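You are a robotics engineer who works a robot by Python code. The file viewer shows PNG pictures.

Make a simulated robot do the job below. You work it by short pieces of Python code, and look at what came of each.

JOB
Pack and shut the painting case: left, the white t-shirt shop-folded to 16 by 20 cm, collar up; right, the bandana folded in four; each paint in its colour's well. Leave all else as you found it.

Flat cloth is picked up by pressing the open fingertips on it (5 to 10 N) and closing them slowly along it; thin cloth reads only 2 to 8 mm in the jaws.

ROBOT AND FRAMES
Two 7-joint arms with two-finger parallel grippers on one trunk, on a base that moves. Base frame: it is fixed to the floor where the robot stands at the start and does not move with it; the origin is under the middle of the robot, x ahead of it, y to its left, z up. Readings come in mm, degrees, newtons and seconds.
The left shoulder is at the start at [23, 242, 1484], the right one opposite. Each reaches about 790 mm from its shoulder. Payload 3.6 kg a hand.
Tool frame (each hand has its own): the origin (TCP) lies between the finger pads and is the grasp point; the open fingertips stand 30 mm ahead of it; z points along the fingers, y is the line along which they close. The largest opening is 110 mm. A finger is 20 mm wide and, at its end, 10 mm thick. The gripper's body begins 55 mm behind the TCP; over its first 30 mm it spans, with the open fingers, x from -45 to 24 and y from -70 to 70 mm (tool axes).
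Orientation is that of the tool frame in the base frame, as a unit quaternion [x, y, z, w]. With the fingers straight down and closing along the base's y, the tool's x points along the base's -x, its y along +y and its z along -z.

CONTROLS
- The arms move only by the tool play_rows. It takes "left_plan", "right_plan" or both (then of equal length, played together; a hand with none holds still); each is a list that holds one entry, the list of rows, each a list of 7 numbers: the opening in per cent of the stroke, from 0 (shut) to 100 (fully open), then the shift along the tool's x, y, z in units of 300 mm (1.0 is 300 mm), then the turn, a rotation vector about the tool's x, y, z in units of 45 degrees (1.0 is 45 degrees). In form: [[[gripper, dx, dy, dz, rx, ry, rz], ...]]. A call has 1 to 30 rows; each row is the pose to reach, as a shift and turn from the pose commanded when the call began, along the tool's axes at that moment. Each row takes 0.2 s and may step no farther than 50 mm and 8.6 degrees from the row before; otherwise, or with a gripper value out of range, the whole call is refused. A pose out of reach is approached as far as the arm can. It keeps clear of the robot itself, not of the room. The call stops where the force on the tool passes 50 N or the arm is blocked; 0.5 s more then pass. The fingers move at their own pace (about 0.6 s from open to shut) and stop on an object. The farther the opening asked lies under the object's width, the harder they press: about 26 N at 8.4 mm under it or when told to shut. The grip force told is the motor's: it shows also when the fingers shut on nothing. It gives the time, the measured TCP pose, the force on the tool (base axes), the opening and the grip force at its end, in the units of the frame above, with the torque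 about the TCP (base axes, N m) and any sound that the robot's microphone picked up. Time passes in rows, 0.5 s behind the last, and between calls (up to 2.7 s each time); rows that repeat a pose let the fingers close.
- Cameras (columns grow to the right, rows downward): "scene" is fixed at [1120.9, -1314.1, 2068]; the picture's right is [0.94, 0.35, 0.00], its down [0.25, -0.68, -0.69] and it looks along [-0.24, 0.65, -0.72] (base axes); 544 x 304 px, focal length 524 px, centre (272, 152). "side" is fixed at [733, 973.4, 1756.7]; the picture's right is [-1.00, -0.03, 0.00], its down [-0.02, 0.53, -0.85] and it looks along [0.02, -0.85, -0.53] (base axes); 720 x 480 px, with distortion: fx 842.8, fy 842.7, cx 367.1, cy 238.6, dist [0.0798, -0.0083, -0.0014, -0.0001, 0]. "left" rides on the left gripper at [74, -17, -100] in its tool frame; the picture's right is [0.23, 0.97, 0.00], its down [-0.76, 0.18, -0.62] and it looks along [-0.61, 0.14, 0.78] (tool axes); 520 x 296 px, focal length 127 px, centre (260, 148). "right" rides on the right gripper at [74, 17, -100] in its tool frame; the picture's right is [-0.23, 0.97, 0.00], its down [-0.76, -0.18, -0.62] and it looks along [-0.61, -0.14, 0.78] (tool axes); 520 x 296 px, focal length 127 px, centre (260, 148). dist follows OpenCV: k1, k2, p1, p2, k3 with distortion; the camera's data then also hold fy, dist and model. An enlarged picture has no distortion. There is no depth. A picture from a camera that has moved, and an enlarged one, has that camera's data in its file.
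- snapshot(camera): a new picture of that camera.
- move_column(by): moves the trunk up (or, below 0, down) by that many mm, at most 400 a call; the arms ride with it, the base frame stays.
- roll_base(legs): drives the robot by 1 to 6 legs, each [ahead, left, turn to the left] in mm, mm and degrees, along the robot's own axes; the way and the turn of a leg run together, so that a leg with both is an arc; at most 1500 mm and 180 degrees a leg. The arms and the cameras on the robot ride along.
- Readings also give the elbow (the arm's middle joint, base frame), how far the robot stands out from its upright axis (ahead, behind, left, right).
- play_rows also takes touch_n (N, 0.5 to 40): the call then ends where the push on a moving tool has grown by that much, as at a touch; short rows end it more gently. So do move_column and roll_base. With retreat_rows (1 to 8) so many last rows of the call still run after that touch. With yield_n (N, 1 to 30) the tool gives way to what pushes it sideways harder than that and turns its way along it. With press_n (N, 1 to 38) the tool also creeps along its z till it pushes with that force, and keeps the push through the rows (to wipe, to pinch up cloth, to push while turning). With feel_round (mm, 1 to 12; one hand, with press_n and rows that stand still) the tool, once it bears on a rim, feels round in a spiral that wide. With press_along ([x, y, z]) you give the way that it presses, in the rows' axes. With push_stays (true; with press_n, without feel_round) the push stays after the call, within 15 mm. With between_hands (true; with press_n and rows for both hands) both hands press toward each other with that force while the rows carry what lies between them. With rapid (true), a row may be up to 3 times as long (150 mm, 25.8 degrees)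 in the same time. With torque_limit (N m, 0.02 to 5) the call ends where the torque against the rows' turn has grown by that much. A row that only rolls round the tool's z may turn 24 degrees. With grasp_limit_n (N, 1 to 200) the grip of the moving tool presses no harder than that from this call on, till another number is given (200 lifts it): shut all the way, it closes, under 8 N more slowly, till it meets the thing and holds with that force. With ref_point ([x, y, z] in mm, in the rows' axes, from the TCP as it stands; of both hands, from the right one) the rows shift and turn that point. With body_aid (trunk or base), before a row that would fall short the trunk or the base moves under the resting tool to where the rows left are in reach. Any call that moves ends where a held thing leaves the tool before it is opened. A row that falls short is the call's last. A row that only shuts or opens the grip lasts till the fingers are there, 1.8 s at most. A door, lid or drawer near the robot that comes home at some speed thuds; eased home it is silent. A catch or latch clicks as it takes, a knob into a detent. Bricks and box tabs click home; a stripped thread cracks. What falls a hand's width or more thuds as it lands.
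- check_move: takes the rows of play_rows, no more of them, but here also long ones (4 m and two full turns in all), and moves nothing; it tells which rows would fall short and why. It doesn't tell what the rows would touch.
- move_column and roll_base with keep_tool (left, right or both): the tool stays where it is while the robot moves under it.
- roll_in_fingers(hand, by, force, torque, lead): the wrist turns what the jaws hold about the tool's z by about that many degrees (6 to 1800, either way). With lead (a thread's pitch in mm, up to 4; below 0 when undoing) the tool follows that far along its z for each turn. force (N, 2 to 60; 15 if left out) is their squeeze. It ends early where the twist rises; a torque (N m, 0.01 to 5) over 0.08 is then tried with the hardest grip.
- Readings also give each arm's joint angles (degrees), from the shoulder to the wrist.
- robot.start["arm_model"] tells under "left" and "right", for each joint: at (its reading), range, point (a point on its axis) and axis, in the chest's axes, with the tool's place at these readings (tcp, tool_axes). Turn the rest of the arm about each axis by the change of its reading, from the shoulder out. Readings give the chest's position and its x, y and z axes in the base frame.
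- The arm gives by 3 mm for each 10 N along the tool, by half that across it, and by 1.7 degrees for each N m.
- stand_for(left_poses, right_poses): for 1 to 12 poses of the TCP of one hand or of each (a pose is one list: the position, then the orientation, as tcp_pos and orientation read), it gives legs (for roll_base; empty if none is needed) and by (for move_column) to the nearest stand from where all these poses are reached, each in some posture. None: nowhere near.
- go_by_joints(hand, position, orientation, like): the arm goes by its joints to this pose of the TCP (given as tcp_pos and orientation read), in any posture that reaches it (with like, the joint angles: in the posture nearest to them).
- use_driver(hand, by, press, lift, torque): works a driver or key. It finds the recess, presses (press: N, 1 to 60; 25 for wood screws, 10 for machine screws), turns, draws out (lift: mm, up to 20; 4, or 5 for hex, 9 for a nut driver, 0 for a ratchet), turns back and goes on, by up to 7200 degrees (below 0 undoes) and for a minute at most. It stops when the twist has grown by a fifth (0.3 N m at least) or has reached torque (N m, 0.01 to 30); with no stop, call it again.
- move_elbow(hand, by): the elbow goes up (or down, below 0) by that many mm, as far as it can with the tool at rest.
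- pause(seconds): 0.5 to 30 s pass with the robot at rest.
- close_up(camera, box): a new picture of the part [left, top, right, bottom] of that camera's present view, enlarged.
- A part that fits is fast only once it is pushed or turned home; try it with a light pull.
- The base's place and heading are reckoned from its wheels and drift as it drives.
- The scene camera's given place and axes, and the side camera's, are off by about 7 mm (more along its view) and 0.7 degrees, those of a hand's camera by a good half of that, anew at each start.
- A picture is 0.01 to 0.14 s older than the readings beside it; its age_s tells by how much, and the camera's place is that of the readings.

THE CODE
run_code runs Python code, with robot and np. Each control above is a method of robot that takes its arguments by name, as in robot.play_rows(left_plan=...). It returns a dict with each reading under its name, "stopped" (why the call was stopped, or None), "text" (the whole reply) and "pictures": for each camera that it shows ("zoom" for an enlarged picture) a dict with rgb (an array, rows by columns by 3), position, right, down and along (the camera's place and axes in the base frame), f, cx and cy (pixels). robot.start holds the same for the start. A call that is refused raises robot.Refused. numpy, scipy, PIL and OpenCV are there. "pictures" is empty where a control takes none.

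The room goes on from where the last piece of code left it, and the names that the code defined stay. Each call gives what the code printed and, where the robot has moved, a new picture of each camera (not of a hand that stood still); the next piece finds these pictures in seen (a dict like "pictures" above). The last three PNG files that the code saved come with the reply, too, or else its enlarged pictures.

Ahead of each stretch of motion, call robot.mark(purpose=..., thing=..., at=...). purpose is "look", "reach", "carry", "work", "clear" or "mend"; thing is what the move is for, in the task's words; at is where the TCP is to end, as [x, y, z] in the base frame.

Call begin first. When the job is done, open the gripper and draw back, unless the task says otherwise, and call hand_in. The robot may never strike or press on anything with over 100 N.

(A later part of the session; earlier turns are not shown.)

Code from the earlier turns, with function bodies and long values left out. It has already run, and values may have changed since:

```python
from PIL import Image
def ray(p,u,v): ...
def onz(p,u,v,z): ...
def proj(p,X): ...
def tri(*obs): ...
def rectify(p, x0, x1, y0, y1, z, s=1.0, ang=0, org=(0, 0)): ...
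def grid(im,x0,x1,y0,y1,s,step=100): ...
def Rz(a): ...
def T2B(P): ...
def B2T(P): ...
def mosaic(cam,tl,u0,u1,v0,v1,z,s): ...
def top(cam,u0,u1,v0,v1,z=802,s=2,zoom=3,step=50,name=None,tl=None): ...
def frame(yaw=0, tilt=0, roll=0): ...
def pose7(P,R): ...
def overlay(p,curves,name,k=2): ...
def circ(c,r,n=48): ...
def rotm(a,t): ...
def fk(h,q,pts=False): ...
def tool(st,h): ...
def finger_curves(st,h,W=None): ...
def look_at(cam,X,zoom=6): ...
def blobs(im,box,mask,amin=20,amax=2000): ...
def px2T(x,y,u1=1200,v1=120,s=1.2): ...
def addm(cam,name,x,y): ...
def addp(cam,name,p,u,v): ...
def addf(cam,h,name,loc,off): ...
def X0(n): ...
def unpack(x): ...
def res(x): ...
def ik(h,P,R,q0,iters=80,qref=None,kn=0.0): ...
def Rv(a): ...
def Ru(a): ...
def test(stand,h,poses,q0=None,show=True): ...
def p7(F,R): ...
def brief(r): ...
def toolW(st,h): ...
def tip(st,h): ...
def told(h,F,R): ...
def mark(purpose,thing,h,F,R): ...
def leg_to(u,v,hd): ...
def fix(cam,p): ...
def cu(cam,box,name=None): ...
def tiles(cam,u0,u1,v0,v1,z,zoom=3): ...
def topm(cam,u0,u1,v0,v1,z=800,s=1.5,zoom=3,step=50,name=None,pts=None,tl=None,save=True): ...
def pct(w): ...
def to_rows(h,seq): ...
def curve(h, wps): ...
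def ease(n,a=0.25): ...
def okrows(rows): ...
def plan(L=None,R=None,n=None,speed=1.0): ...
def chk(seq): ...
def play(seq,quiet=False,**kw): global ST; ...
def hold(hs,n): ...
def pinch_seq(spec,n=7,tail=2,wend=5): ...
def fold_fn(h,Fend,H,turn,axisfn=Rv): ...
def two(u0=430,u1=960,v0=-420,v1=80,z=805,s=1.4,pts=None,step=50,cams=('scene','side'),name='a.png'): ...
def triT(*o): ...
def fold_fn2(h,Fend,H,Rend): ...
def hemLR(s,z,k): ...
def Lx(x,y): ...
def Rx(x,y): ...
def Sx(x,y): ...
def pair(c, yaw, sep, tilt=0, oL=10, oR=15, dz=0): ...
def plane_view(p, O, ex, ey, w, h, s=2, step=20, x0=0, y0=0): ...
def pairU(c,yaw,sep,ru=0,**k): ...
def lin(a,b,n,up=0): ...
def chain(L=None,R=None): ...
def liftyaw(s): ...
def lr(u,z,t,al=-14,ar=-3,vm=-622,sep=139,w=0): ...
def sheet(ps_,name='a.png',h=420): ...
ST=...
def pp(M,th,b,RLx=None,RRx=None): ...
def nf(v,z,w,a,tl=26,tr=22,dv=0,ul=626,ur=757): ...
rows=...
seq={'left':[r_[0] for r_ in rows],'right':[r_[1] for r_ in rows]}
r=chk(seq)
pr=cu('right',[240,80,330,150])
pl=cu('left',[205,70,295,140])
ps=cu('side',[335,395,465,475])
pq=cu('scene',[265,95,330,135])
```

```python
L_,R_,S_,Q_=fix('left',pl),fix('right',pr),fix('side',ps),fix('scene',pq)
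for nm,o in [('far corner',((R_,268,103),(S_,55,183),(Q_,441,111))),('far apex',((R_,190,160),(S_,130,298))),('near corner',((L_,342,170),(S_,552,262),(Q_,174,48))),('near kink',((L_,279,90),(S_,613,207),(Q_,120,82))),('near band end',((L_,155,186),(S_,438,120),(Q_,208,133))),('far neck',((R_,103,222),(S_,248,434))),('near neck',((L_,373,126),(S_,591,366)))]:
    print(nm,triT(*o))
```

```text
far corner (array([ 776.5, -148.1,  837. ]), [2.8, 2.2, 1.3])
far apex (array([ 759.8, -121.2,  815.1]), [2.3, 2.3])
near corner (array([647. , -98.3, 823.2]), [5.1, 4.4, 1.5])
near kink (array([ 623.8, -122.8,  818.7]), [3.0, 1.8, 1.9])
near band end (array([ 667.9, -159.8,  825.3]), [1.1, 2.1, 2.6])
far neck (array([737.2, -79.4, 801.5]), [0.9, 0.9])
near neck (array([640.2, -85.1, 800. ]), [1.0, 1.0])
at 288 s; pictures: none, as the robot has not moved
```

```python
RLg=Rv(21)@Ru(-2)@frame(0);RRg=Rv(15)@Ru(0)@frame(180)
seq=plan(L=[(44,[637,-115,850],RLg),(44,[640,-116,816],RLg)],R=[(46,[765,-135,860],RRg),(46,[766,-138,823],RRg)],n=6)
r=chk(seq)
if 'every row' in r['text']:
    mark('mend','white t-shirt','right',[766,-138,823],RRg)
    play(seq,quiet=True)
    play(pinch_seq({'left':[0,-.7,0],'right':[0,.2,0]},n=5,tail=2,wend=6))
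    pr=cu('right',[200,85,330,175]);pl=cu('left',[195,85,325,175]);ps=cu('side',[320,385,470,480]);sheet([pl,pr],'a.png');sheet([ps],'b.png')
```

```text
6 rows: every row is in reach
t 292.0 stopped: None base [331.0, -199.1, 13.3] chest [370.0, -188.3, 1233.0]
  left tip [ 639.1 -128.8  815.6] z-axis [ 0.35 -0.03 -0.94] F [-0.4, 0.8, 1.6] w 4.0 grip 23.8 q [50, 42, -87, 128, 57, -102, 118] elb [511.0, 162.0, 1053.0]
  right tip [ 765.7 -134.3  822.1] z-axis [ 0.26 -0.   -0.97] F [0.3, -0.7, 0.1] w 3.5 grip 25.9 q [75, -18, -101, 52, 86, -84, -77] elb [603.0, -385.0, 1122.0]
  >> left joints allow a turn about the tool's z of: [320.0, -110.0] | right joints allow a turn about the tool's z of: [250.0, -90.0]
at 292 s; pictures: scene, right, left, side, a.png, b.png
```

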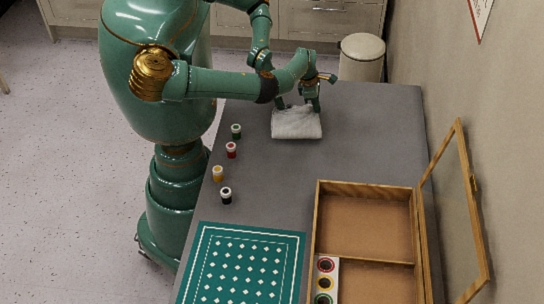

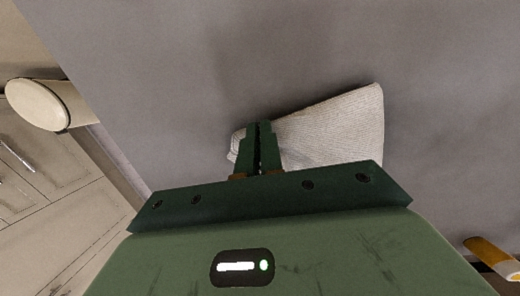

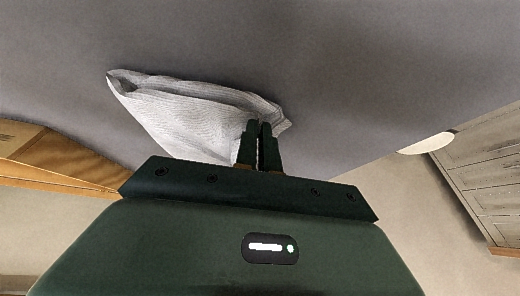

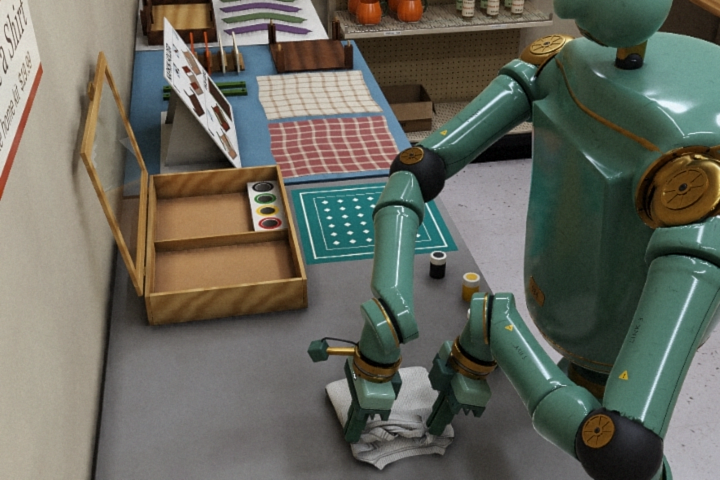

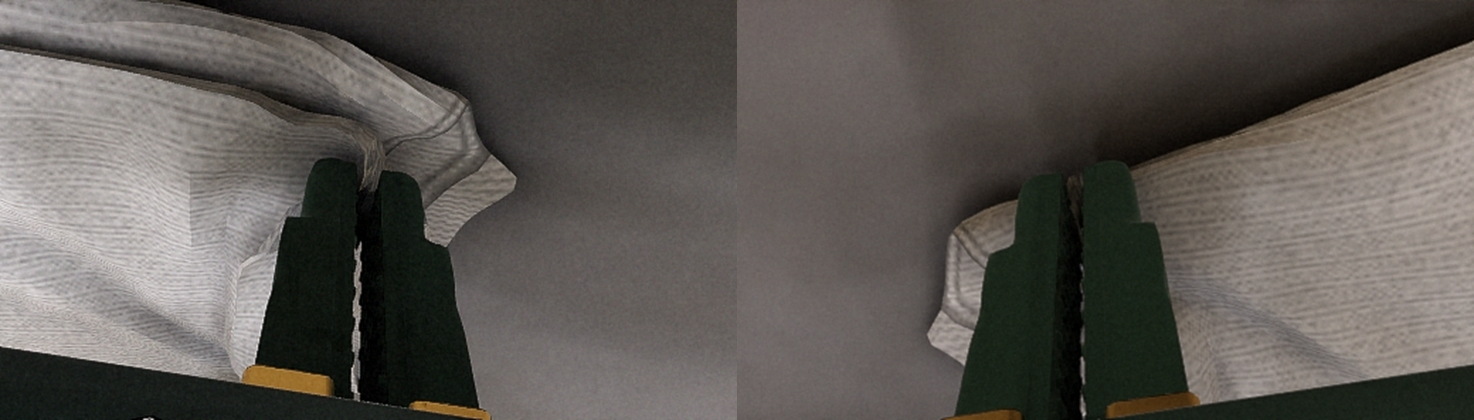

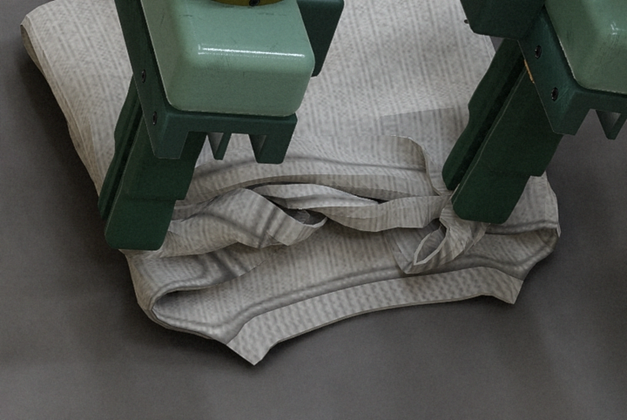

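```python
RLe=Rv(14)@Ru(2)@frame(0);RRe=Rv(4)@Ru(6)@frame(180)
fl=fold_fn2('left',[629,-434,814],100,RLe);fr=fold_fn2('right',[765,-436,814],100,RRe)
ss=ease(14,.15);seq={'left':[fl(s) for s in ss],'right':[fr(s) for s in ss]}
print([okrows(to_rows(h,q)) for h,q in seq.items()])
r=chk(seq)
if 'every row' in r['text']:
    mark('mend','white t-shirt','right',[765,-436,814],RRe)
    play(seq)
    two(u0=560,u1=880,v0=-510,v1=-60,z=808,s=1.5,step=20)
    ps=cu('side',[295,285,485,480]);sheet([ps],'b.png',600)
```

```text
[np.True_, np.True_]
14 rows: every row is in reach
t 298.1 stopped: None base [331.0, -199.1, 13.3] chest [370.1, -188.6, 1233.1]
  left tip [ 629.  -434.9  813.9] z-axis [ 0.25  0.04 -0.97] F [0.2, 0.2, 1.5] w 4.0 grip 23.8 q [57, -19, -92, 72, 74, -112, 128] elb [557.0, -155.0, 1050.0]
  right tip [ 766.2 -435.5  813.1] z-axis [ 0.08  0.11 -0.99] F [0.2, -0.4, 0.5] w 3.5 grip 25.9 q [73, 37, -93, 93, 92, -79, -99] elb [582.0, -674.0, 1124.0]
  >> left joints allow a turn about the tool's z of: [300.0, -40.0] | right joints allow a turn about the tool's z of: [270.0, -70.0]
at 298 s; pictures: scene, right, left, side, a.png, b.png
```

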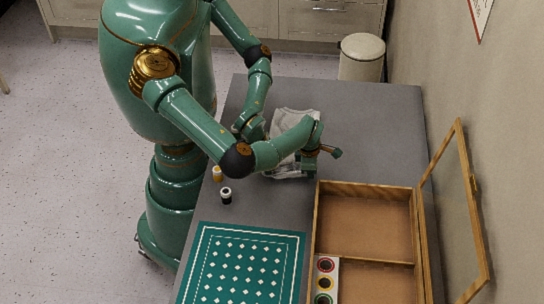

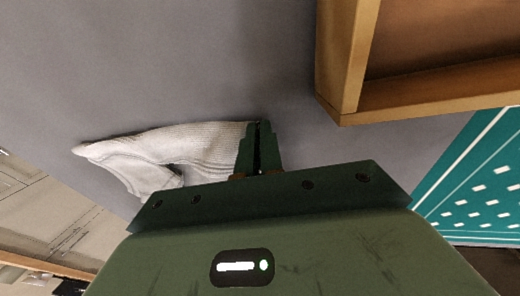

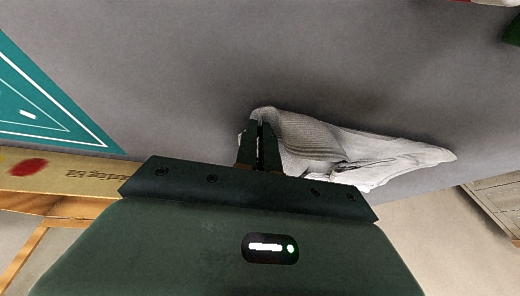

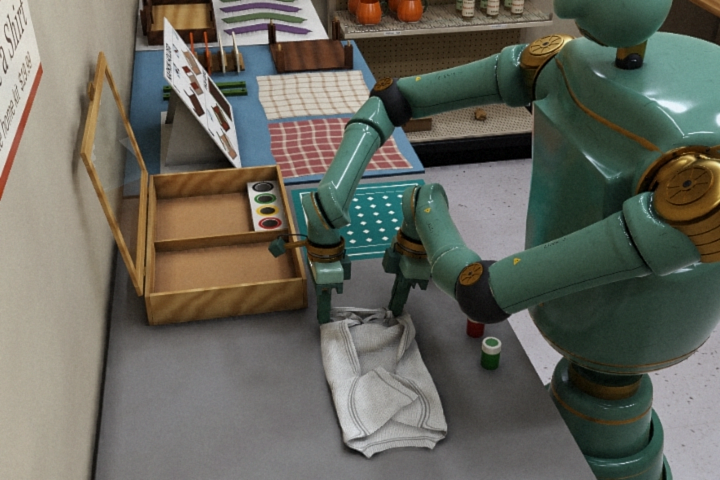

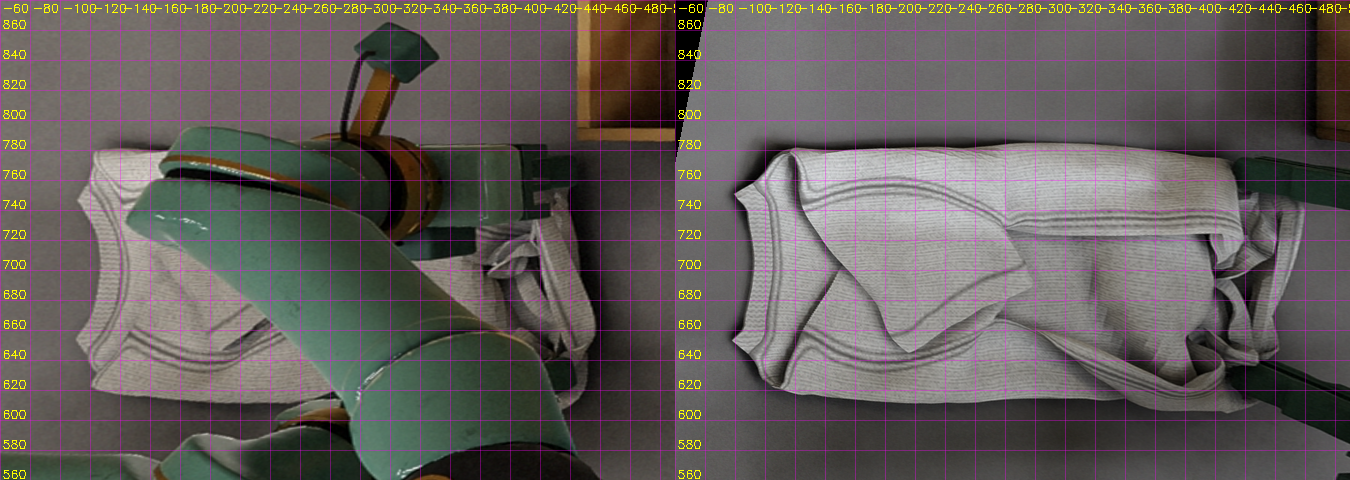

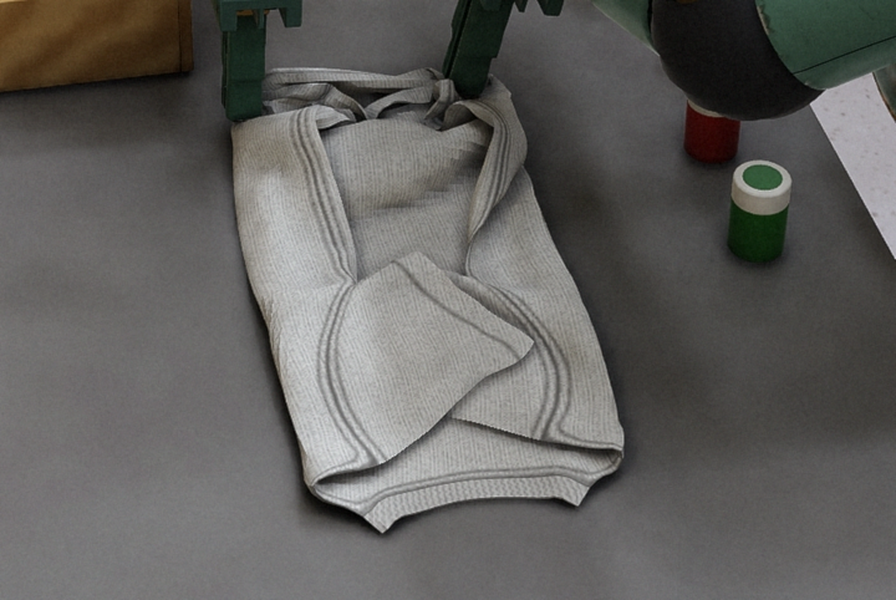

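```python
def nf2(v,z,w,al,ar,tl=14,tr=4,ul=629,ur=766):
    return (w,np.array([ul,v,z],float),Rv(tl)@Ru(al)@frame(0)),(w,np.array([ur,v-1,z],float),Rv(tr)@Ru(ar)@frame(180))
rows=[nf2(-439,811,14,1,6),nf2(-448,811,26,-1,5),nf2(-460,813,28,-3,4),nf2(-472,817,28,-6,3),nf2(-480,826,28,-8,3),nf2(-480,845,28,-8,3),nf2(-470,868,28,-7,3),nf2(-464,876,28,-6,3)]
seq={'left':[r_[0] for r_ in rows],'right':[r_[1] for r_ in rows]}
for i,r_ in enumerate(rows):
    seq['right'][i]=(r_[1][0],r_[1][1]+[-min(i,4)*2,0,0],r_[1][2])
r=chk(seq)
if 'every row' in r['text']:
    mark('mend','white t-shirt','right',seq['right'][-1][1],rows[-1][1][2])
    play(seq)
    two(u0=560,u1=880,v0=-510,v1=-60,z=808,s=1.5,step=20)
    ps=cu('side',[300,285,440,380]);pl=cu('left',[215,70,395,190]);pr=cu('right',[150,70,330,190]);sheet([ps],'b.png',600);sheet([pl,pr],'c.png')
```

```text
8 rows: every row is in reach
t 300.2 stopped: None base [331.0, -199.1, 13.3] chest [370.4, -189.0, 1233.1]
  left tip [ 629.3 -464.   875.7] z-axis [ 0.24 -0.1  -0.97] F [-0.2, 0.1, 0.7] w 29.0 grip 0.1 q [60, -19, -85, 80, 77, -114, 130] elb [570.0, -154.0, 1065.0]
  right tip [ 758.4 -465.1  876.9] z-axis [ 0.07  0.05 -1.  ] F [0.3, -0.6, 0.1] w 28.6 grip 0.1 q [80, 43, -93, 102, 100, -89, -93] elb [576.0, -700.0, 1162.0]
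  >> left joints allow a turn about the tool's z of: [300.0, -40.0] | right joints allow a turn about the tool's z of: [270.0, -80.0]
at 300 s; pictures: scene, right, left, side, a.png, b.png, c.png
```

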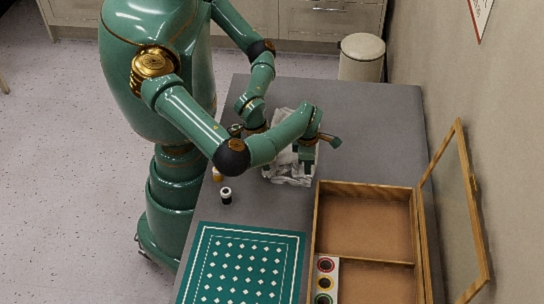

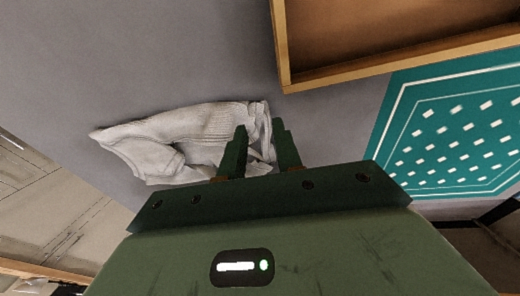

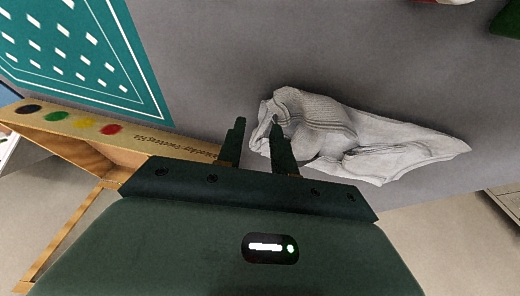

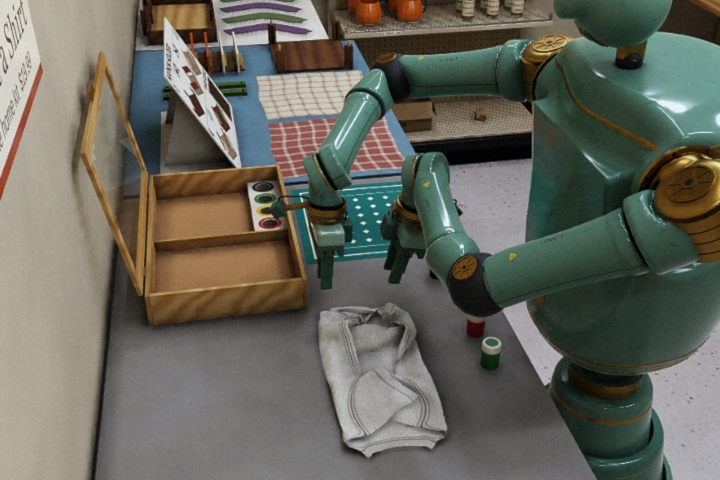

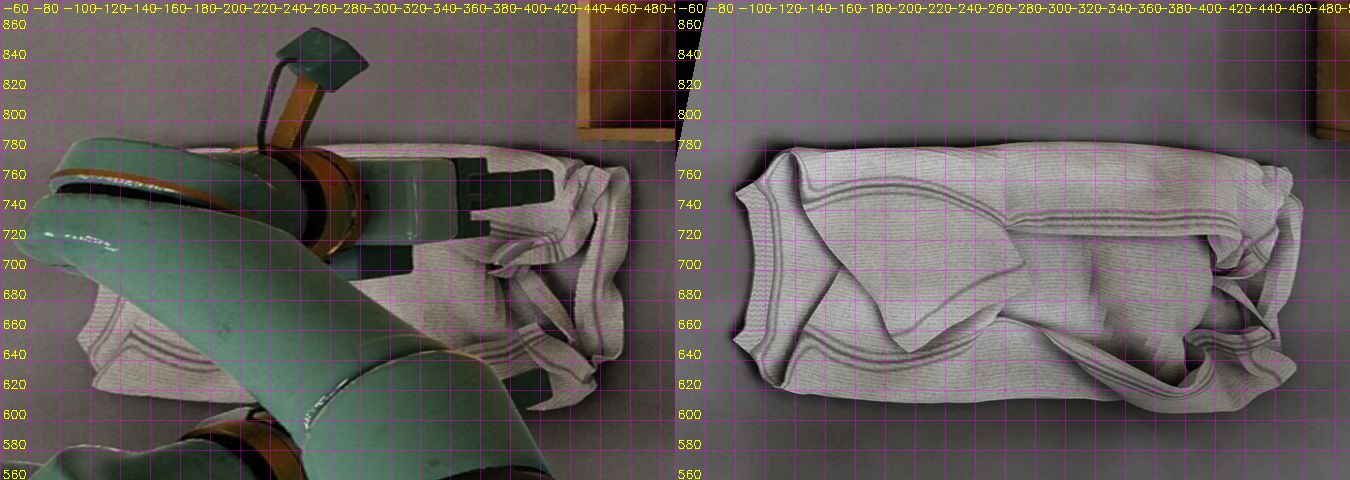

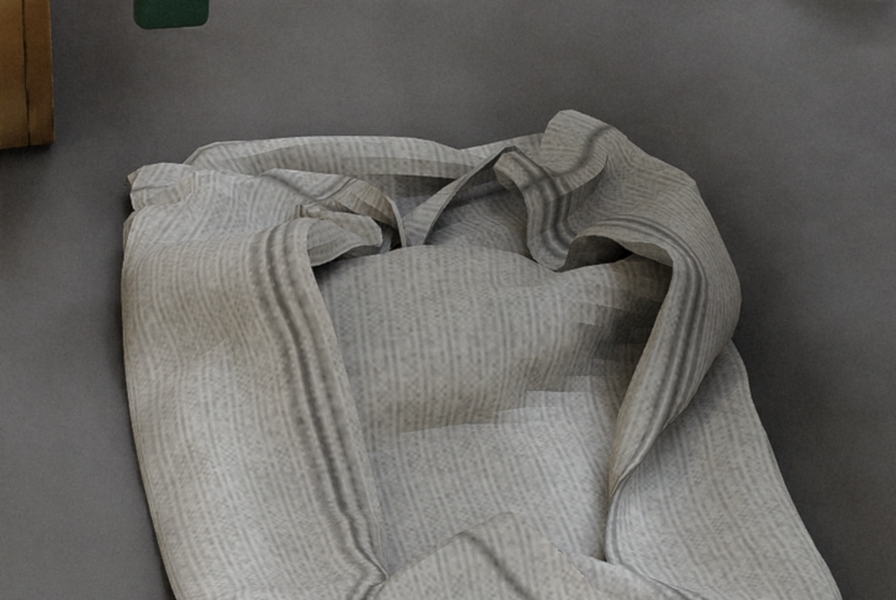

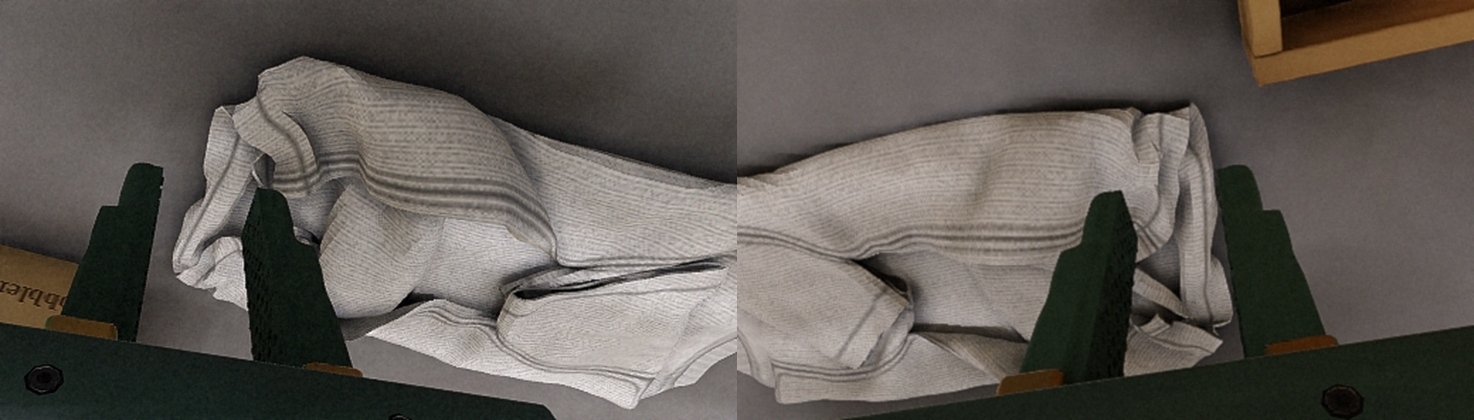

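```python
pl2=cu('left',[235,75,335,155]);pr2=cu('right',[215,85,295,175]);pq=cu('scene',[255,150,325,195])
Image.fromarray(pl2['rgb']).save('a.png');Image.fromarray(pr2['rgb']).save('b.png');Image.fromarray(pq['rgb']).save('c.png')
L_,S_=fix('left',pl),fix('side',ps);k=1/1.419;ks=ps['rgb'].shape[0]/600
for nm,a,b in [('armpit',(555,258),(607,560)),('seam bend',(352,162),(600,235)),('seam dip',(312,190),(553,262)),('seam end',(274,190),(515,160)),('corner top',(262,75),(558,112))]:
    print(nm,triT((L_,a[0]*k,a[1]*k),(S_,b[0]*ks,b[1]*ks)))
```

```text
armpit (array([ 668.7, -278. ,  805.7]), [0.3, 0.3])
seam bend (array([ 640.6, -405.1,  814. ]), [0.4, 0.4])
seam dip (array([ 658.9, -411. ,  807.2]), [6.4, 6.4])
seam end (array([ 659.7, -434.3,  822.3]), [0.0, 0.0])
corner top (array([ 628.9, -460.2,  808.7]), [13.2, 13.2])
at 300 s; pictures: a.png, b.png, c.png
```

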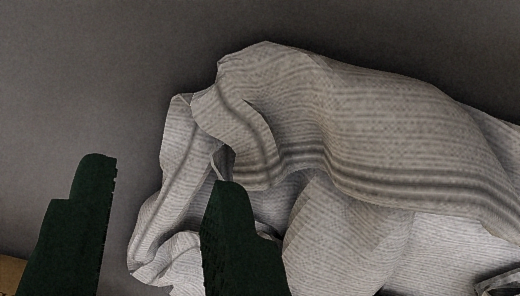

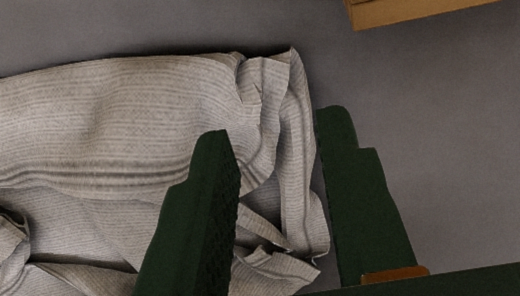

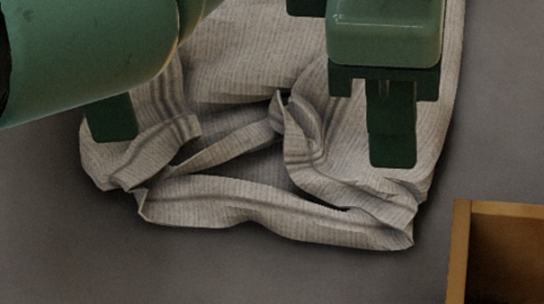

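```python
RLa=Rv(3)@Ru(-12)@frame(-112);RRa=Rv(3)@Ru(10)@frame(116)
seq=plan(L=[(32,[632,-385,885],Rv(10)@Ru(-10)@frame(-40)),(36,[648,-312,862],RLa)],R=[(32,[738,-458,880],Rv(3)@Ru(6)@frame(160)),(36,[656,-430,862],RRa)])
r=chk(seq)
if 'every row' in r['text']:
    mark('mend','white t-shirt','right',[656,-430,862],RRa)
    play(seq)
    a=topm('right',580,800,-490,-340,816,2.8,zoom=3,step=20,save=False)[2]
    b=topm('left',580,800,-420,-220,816,2.8,zoom=3,step=20,save=False)[2]
    Image.fromarray(np.hstack([b,a])).save('a.png')
    pl=cu('left',[170,50,350,170]);pr=cu('right',[170,50,350,170]);sheet([pl,pr],'b.png')
```

```text
17 rows: every row is in reach
t 304.0 stopped: None base [331.0, -199.1, 13.3] chest [370.3, -188.8, 1233.3]
  left tip [ 647.5 -311.6  861.1] z-axis [ 0.06 -0.21 -0.98] F [0.0, -0.1, 0.0] w 35.0 grip 0.1 q [63, 14, -84, 106, 86, -101, 7] elb [596.0, 21.0, 1064.0]
  right tip [ 655.8 -430.6  861.5] z-axis [ 0.05  0.18 -0.98] F [0.4, -0.6, 0.0] w 34.5 grip 0.0 q [77, 49, -98, 122, 89, -80, -17] elb [548.0, -728.0, 1153.0]
  >> left joints allow a turn about the tool's z of: [180.0, -160.0] | right joints allow a turn about the tool's z of: [190.0, -150.0]
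at 304 s; pictures: scene, right, left, side, a.png, b.png
```

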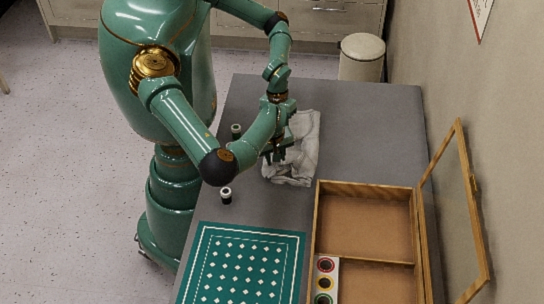

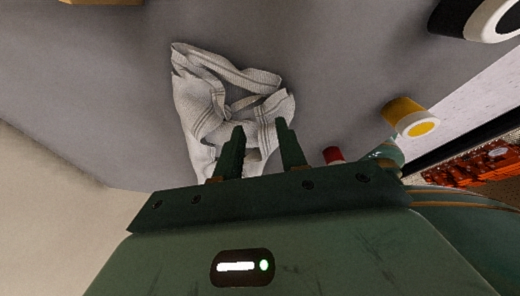

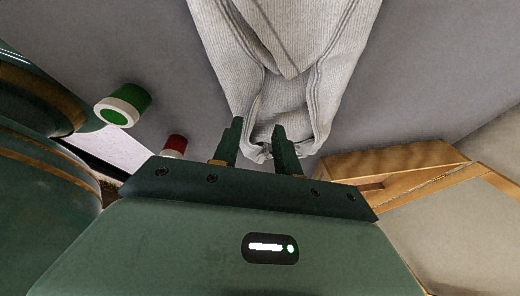

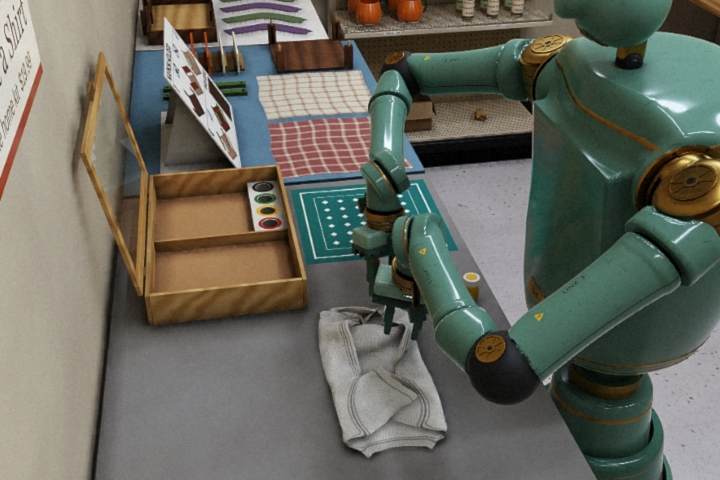

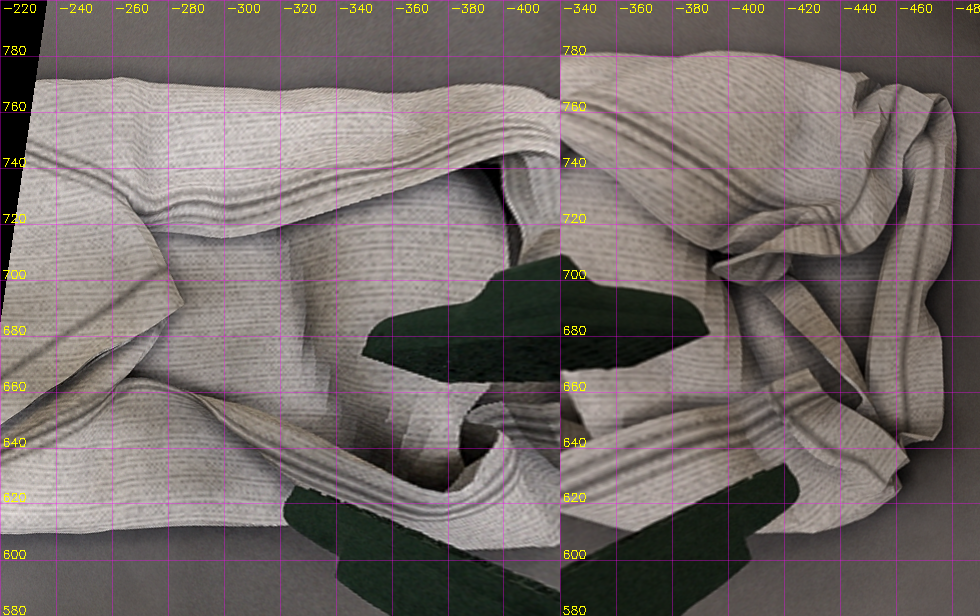

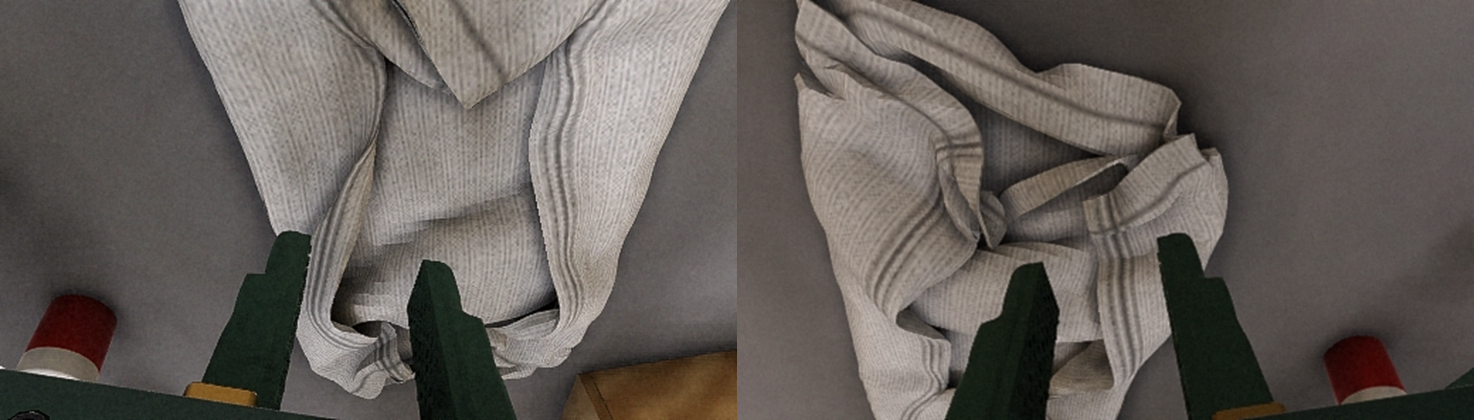

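```python
RLg=Rv(3)@Ru(-12)@frame(-114);RRg=Rv(3)@Ru(10)@frame(102)
seq=plan(L=[(34,[648,-312,809],RLg)],R=[(28,[658,-421,845],RRg),(28,[658,-420,815],RRg)],n=6)
r=chk(seq)
if 'every row' in r['text']:
    mark('mend','white t-shirt','right',[658,-420,815],RRg)
    play(seq,quiet=True)
    play(pinch_seq({'left':[0,0,0],'right':[0,0,0]},n=4,tail=2))
    pl=cu('left',[190,60,330,170]);pr=cu('right',[190,60,330,170]);sheet([pl,pr],'b.png')
```

```text
6 rows: every row is in reach
t 312.5 stopped: None base [331.0, -199.1, 13.3] chest [370.3, -188.7, 1233.3]
  left tip [ 647.2 -312.3  809.3] z-axis [ 0.05 -0.2  -0.98] F [0.0, 0.2, 0.6] w 2.6 grip 15.9 q [58, 13, -86, 99, 79, -95, -2] elb [580.0, 16.0, 1040.0]
  right tip [ 658.2 -420.1  814.9] z-axis [ 0.05  0.17 -0.98] F [0.4, -0.7, 0.1] w 2.0 grip 19.9 q [71, 45, -99, 116, 82, -76, -6] elb [553.0, -711.0, 1126.0]
  >> left joints allow a turn about the tool's z of: [170.0, -190.0] | right joints allow a turn about the tool's z of: [180.0, -170.0]
at 313 s; pictures: scene, right, left, side, b.png
```

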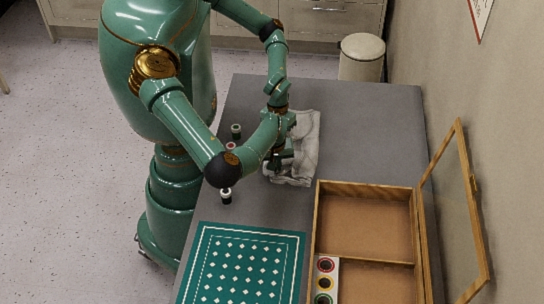

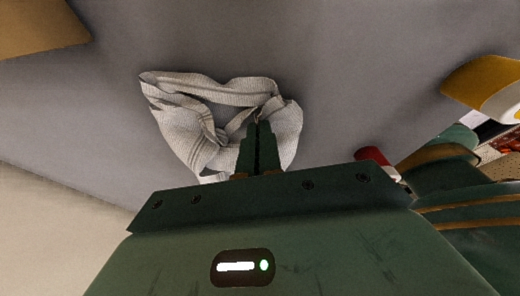

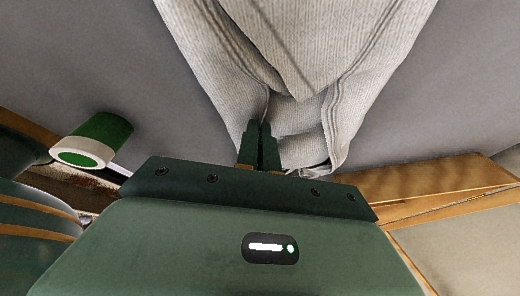

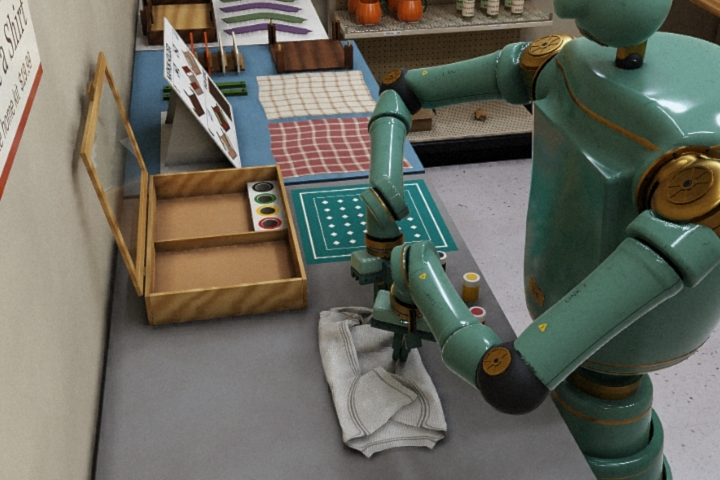

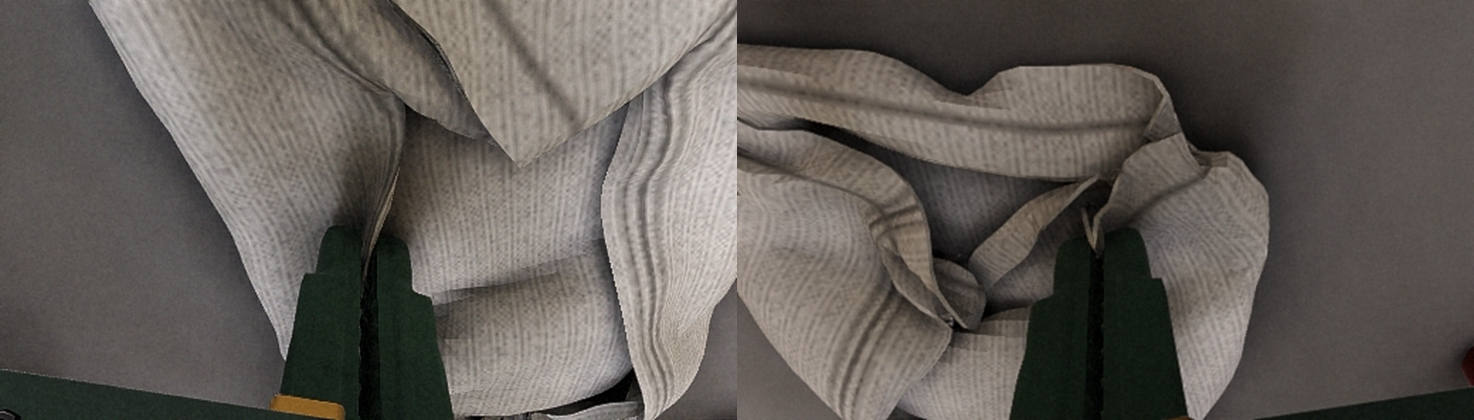

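```python
RLg=Rv(0)@Ru(-10)@frame(-92);RRg=Rv(0)@Ru(6)@frame(90)
seq=plan(L=[(0,[656,-311,826],Rv(2)@Ru(-11)@frame(-104)),(0,[675,-310,825],RLg)],R=[(0,[662,-450,834],Rv(2)@Ru(8)@frame(96)),(0,[676,-476,826],RRg)],n=8)
r=chk(seq)
if 'every row' in r['text']:
    mark('mend','white t-shirt','right',[676,-476,826],RRg)
    play(seq)
    two(u0=560,u1=880,v0=-510,v1=-60,z=808,s=1.5,step=20)
    pl=cu('left',[150,0,370,170]);pr=cu('right',[150,40,370,190]);sheet([pl,pr],'b.png')
```

```text
8 rows: every row is in reach
t 314.5 stopped: None base [331.0, -199.1, 13.3] chest [370.4, -188.7, 1233.2]
  left tip [ 675.3 -310.6  824.8] z-axis [ 0.   -0.18 -0.98] F [0.3, -2.9, -0.5] w 2.6 grip 16.1 q [60, 11, -82, 93, 87, -99, 17] elb [590.0, 5.0, 1051.0]
  right tip [ 675.5 -475.1  827.2] z-axis [-0.    0.11 -0.99] F [-0.2, 2.2, 0.2] w 2.0 grip 20.3 q [75, 50, -99, 113, 92, -79, -1] elb [541.0, -732.0, 1146.0]
  >> left joints allow a turn about the tool's z of: [180.0, -150.0] | right joints allow a turn about the tool's z of: [170.0, -170.0]
at 315 s; pictures: scene, right, left, side, a.png, b.png
```

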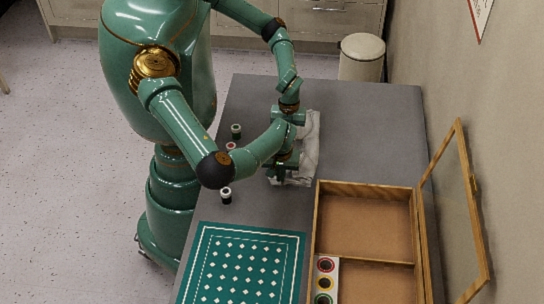

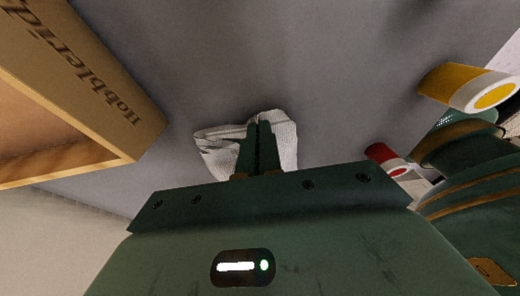

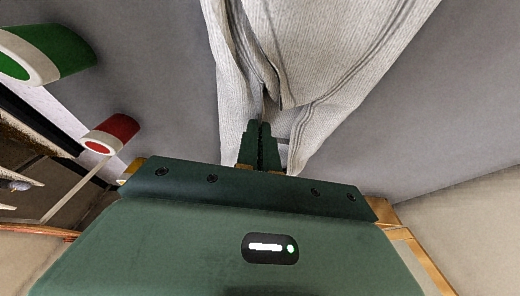

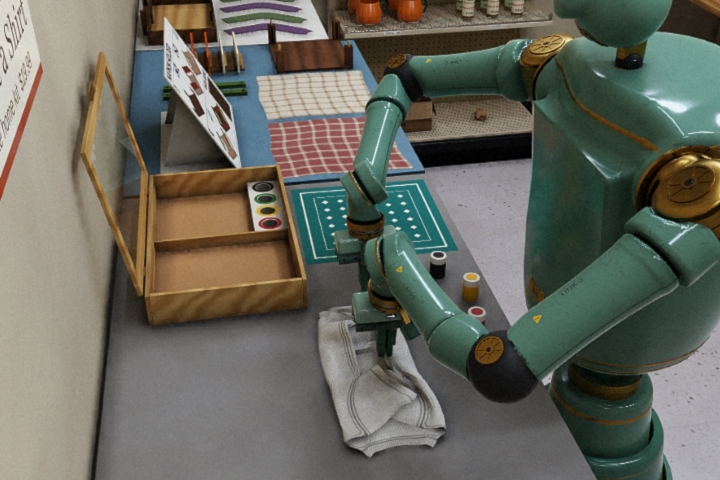

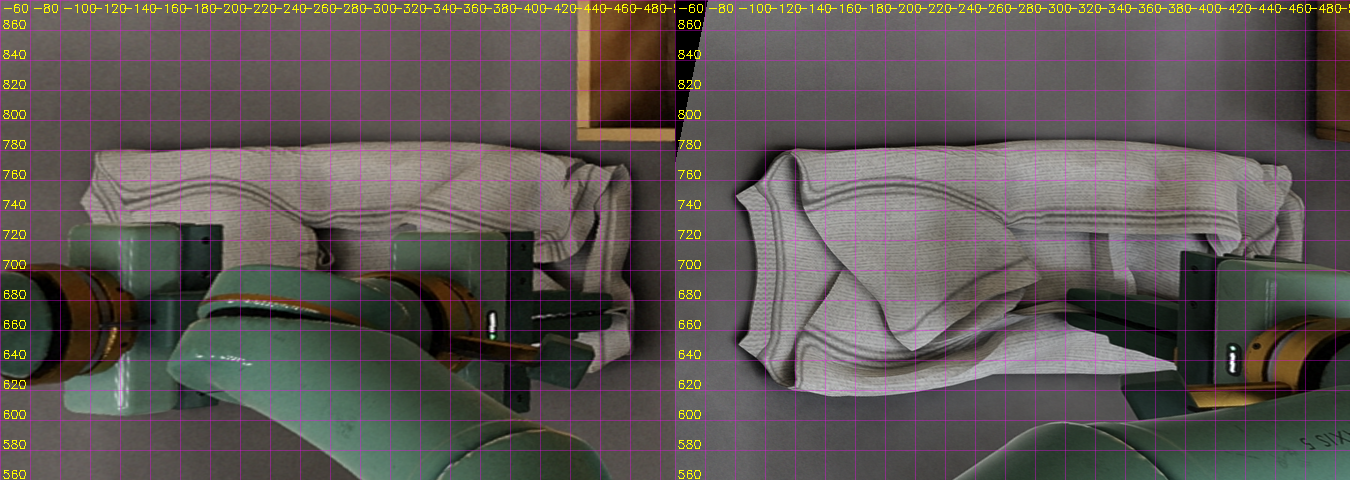

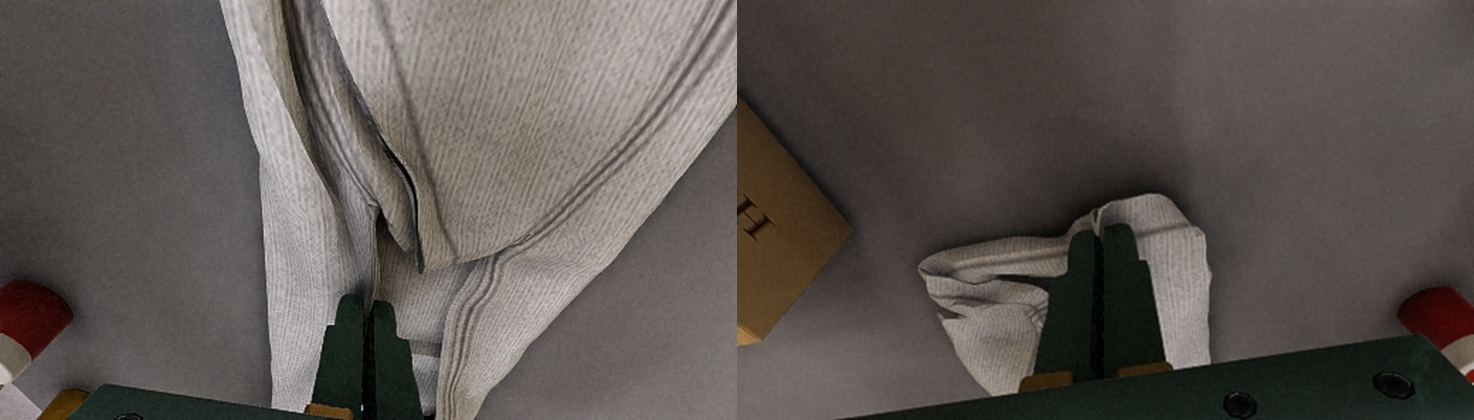

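```python
FL,RL=tip(ST,'left');FR,RR=tip(ST,'right')
rel={'left':[(0,[676,-312,816],RL),(10,[679,-312,814],RL),(16,[684,-312,817],RL),(20,[690,-312,830],RL),(24,[698,-312,850],RL)],
     'right':[(0,[677,-472,817],RR),(10,[680,-471,815],RR),(16,[685,-471,818],RR),(20,[691,-471,831],RR),(24,[698,-468,852],RR)]}
rel={h:[(w,np.array(F,float),R) for w,F,R in q] for h,q in rel.items()}
seq={'left':rel['left']+lin(rel['left'][-1],(32,[730,-305,866],Rv(2)@Ru(-12)@frame(-90)),4,3),'right':rel['right']+lin(rel['right'][-1],(30,[720,-430,870],Rv(2)@Ru(10)@frame(90)),4,4)}
r=chk(seq)
if 'every row' in r['text']:
    mark('mend','white t-shirt','right',[720,-430,870],RR)
    play(seq)
    a=topm('right',600,810,-500,-340,816,2.8,zoom=3,step=20,save=False)[2]
    b=topm('left',600,810,-400,-180,816,2.8,zoom=3,step=20,save=False)[2]
    Image.fromarray(np.hstack([b,a])).save('a.png')
    pl=cu('left',[170,20,350,170]);pr=cu('right',[190,50,370,170]);sheet([pl,pr],'b.png')
    two(u0=560,u1=880,v0=-510,v1=-60,z=808,s=1.5,step=20,name='c.png')
```

```text
9 rows: every row is in reach
t 316.8 stopped: None base [331.0, -199.1, 13.3] chest [370.4, -188.8, 1233.2]
  left tip [ 730.6 -304.6  865.8] z-axis [ 0.03 -0.21 -0.98] F [-0.2, -0.1, 0.3] w 32.6 grip 0.0 q [65, 11, -77, 88, 92, -99, 12] elb [606.0, 7.0, 1077.0]
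  right tip [ 719.9 -430.4  869.8] z-axis [ 0.04  0.17 -0.98] F [0.4, -0.5, 0.1] w 30.4 grip 0.0 q [79, 44, -95, 108, 98, -81, -2] elb [570.0, -707.0, 1157.0]
  >> left joints allow a turn about the tool's z of: [180.0, -160.0] | right joints allow a turn about the tool's z of: [170.0, -170.0]
at 317 s; pictures: scene, right, left, side, a.png, b.png, c.png
```

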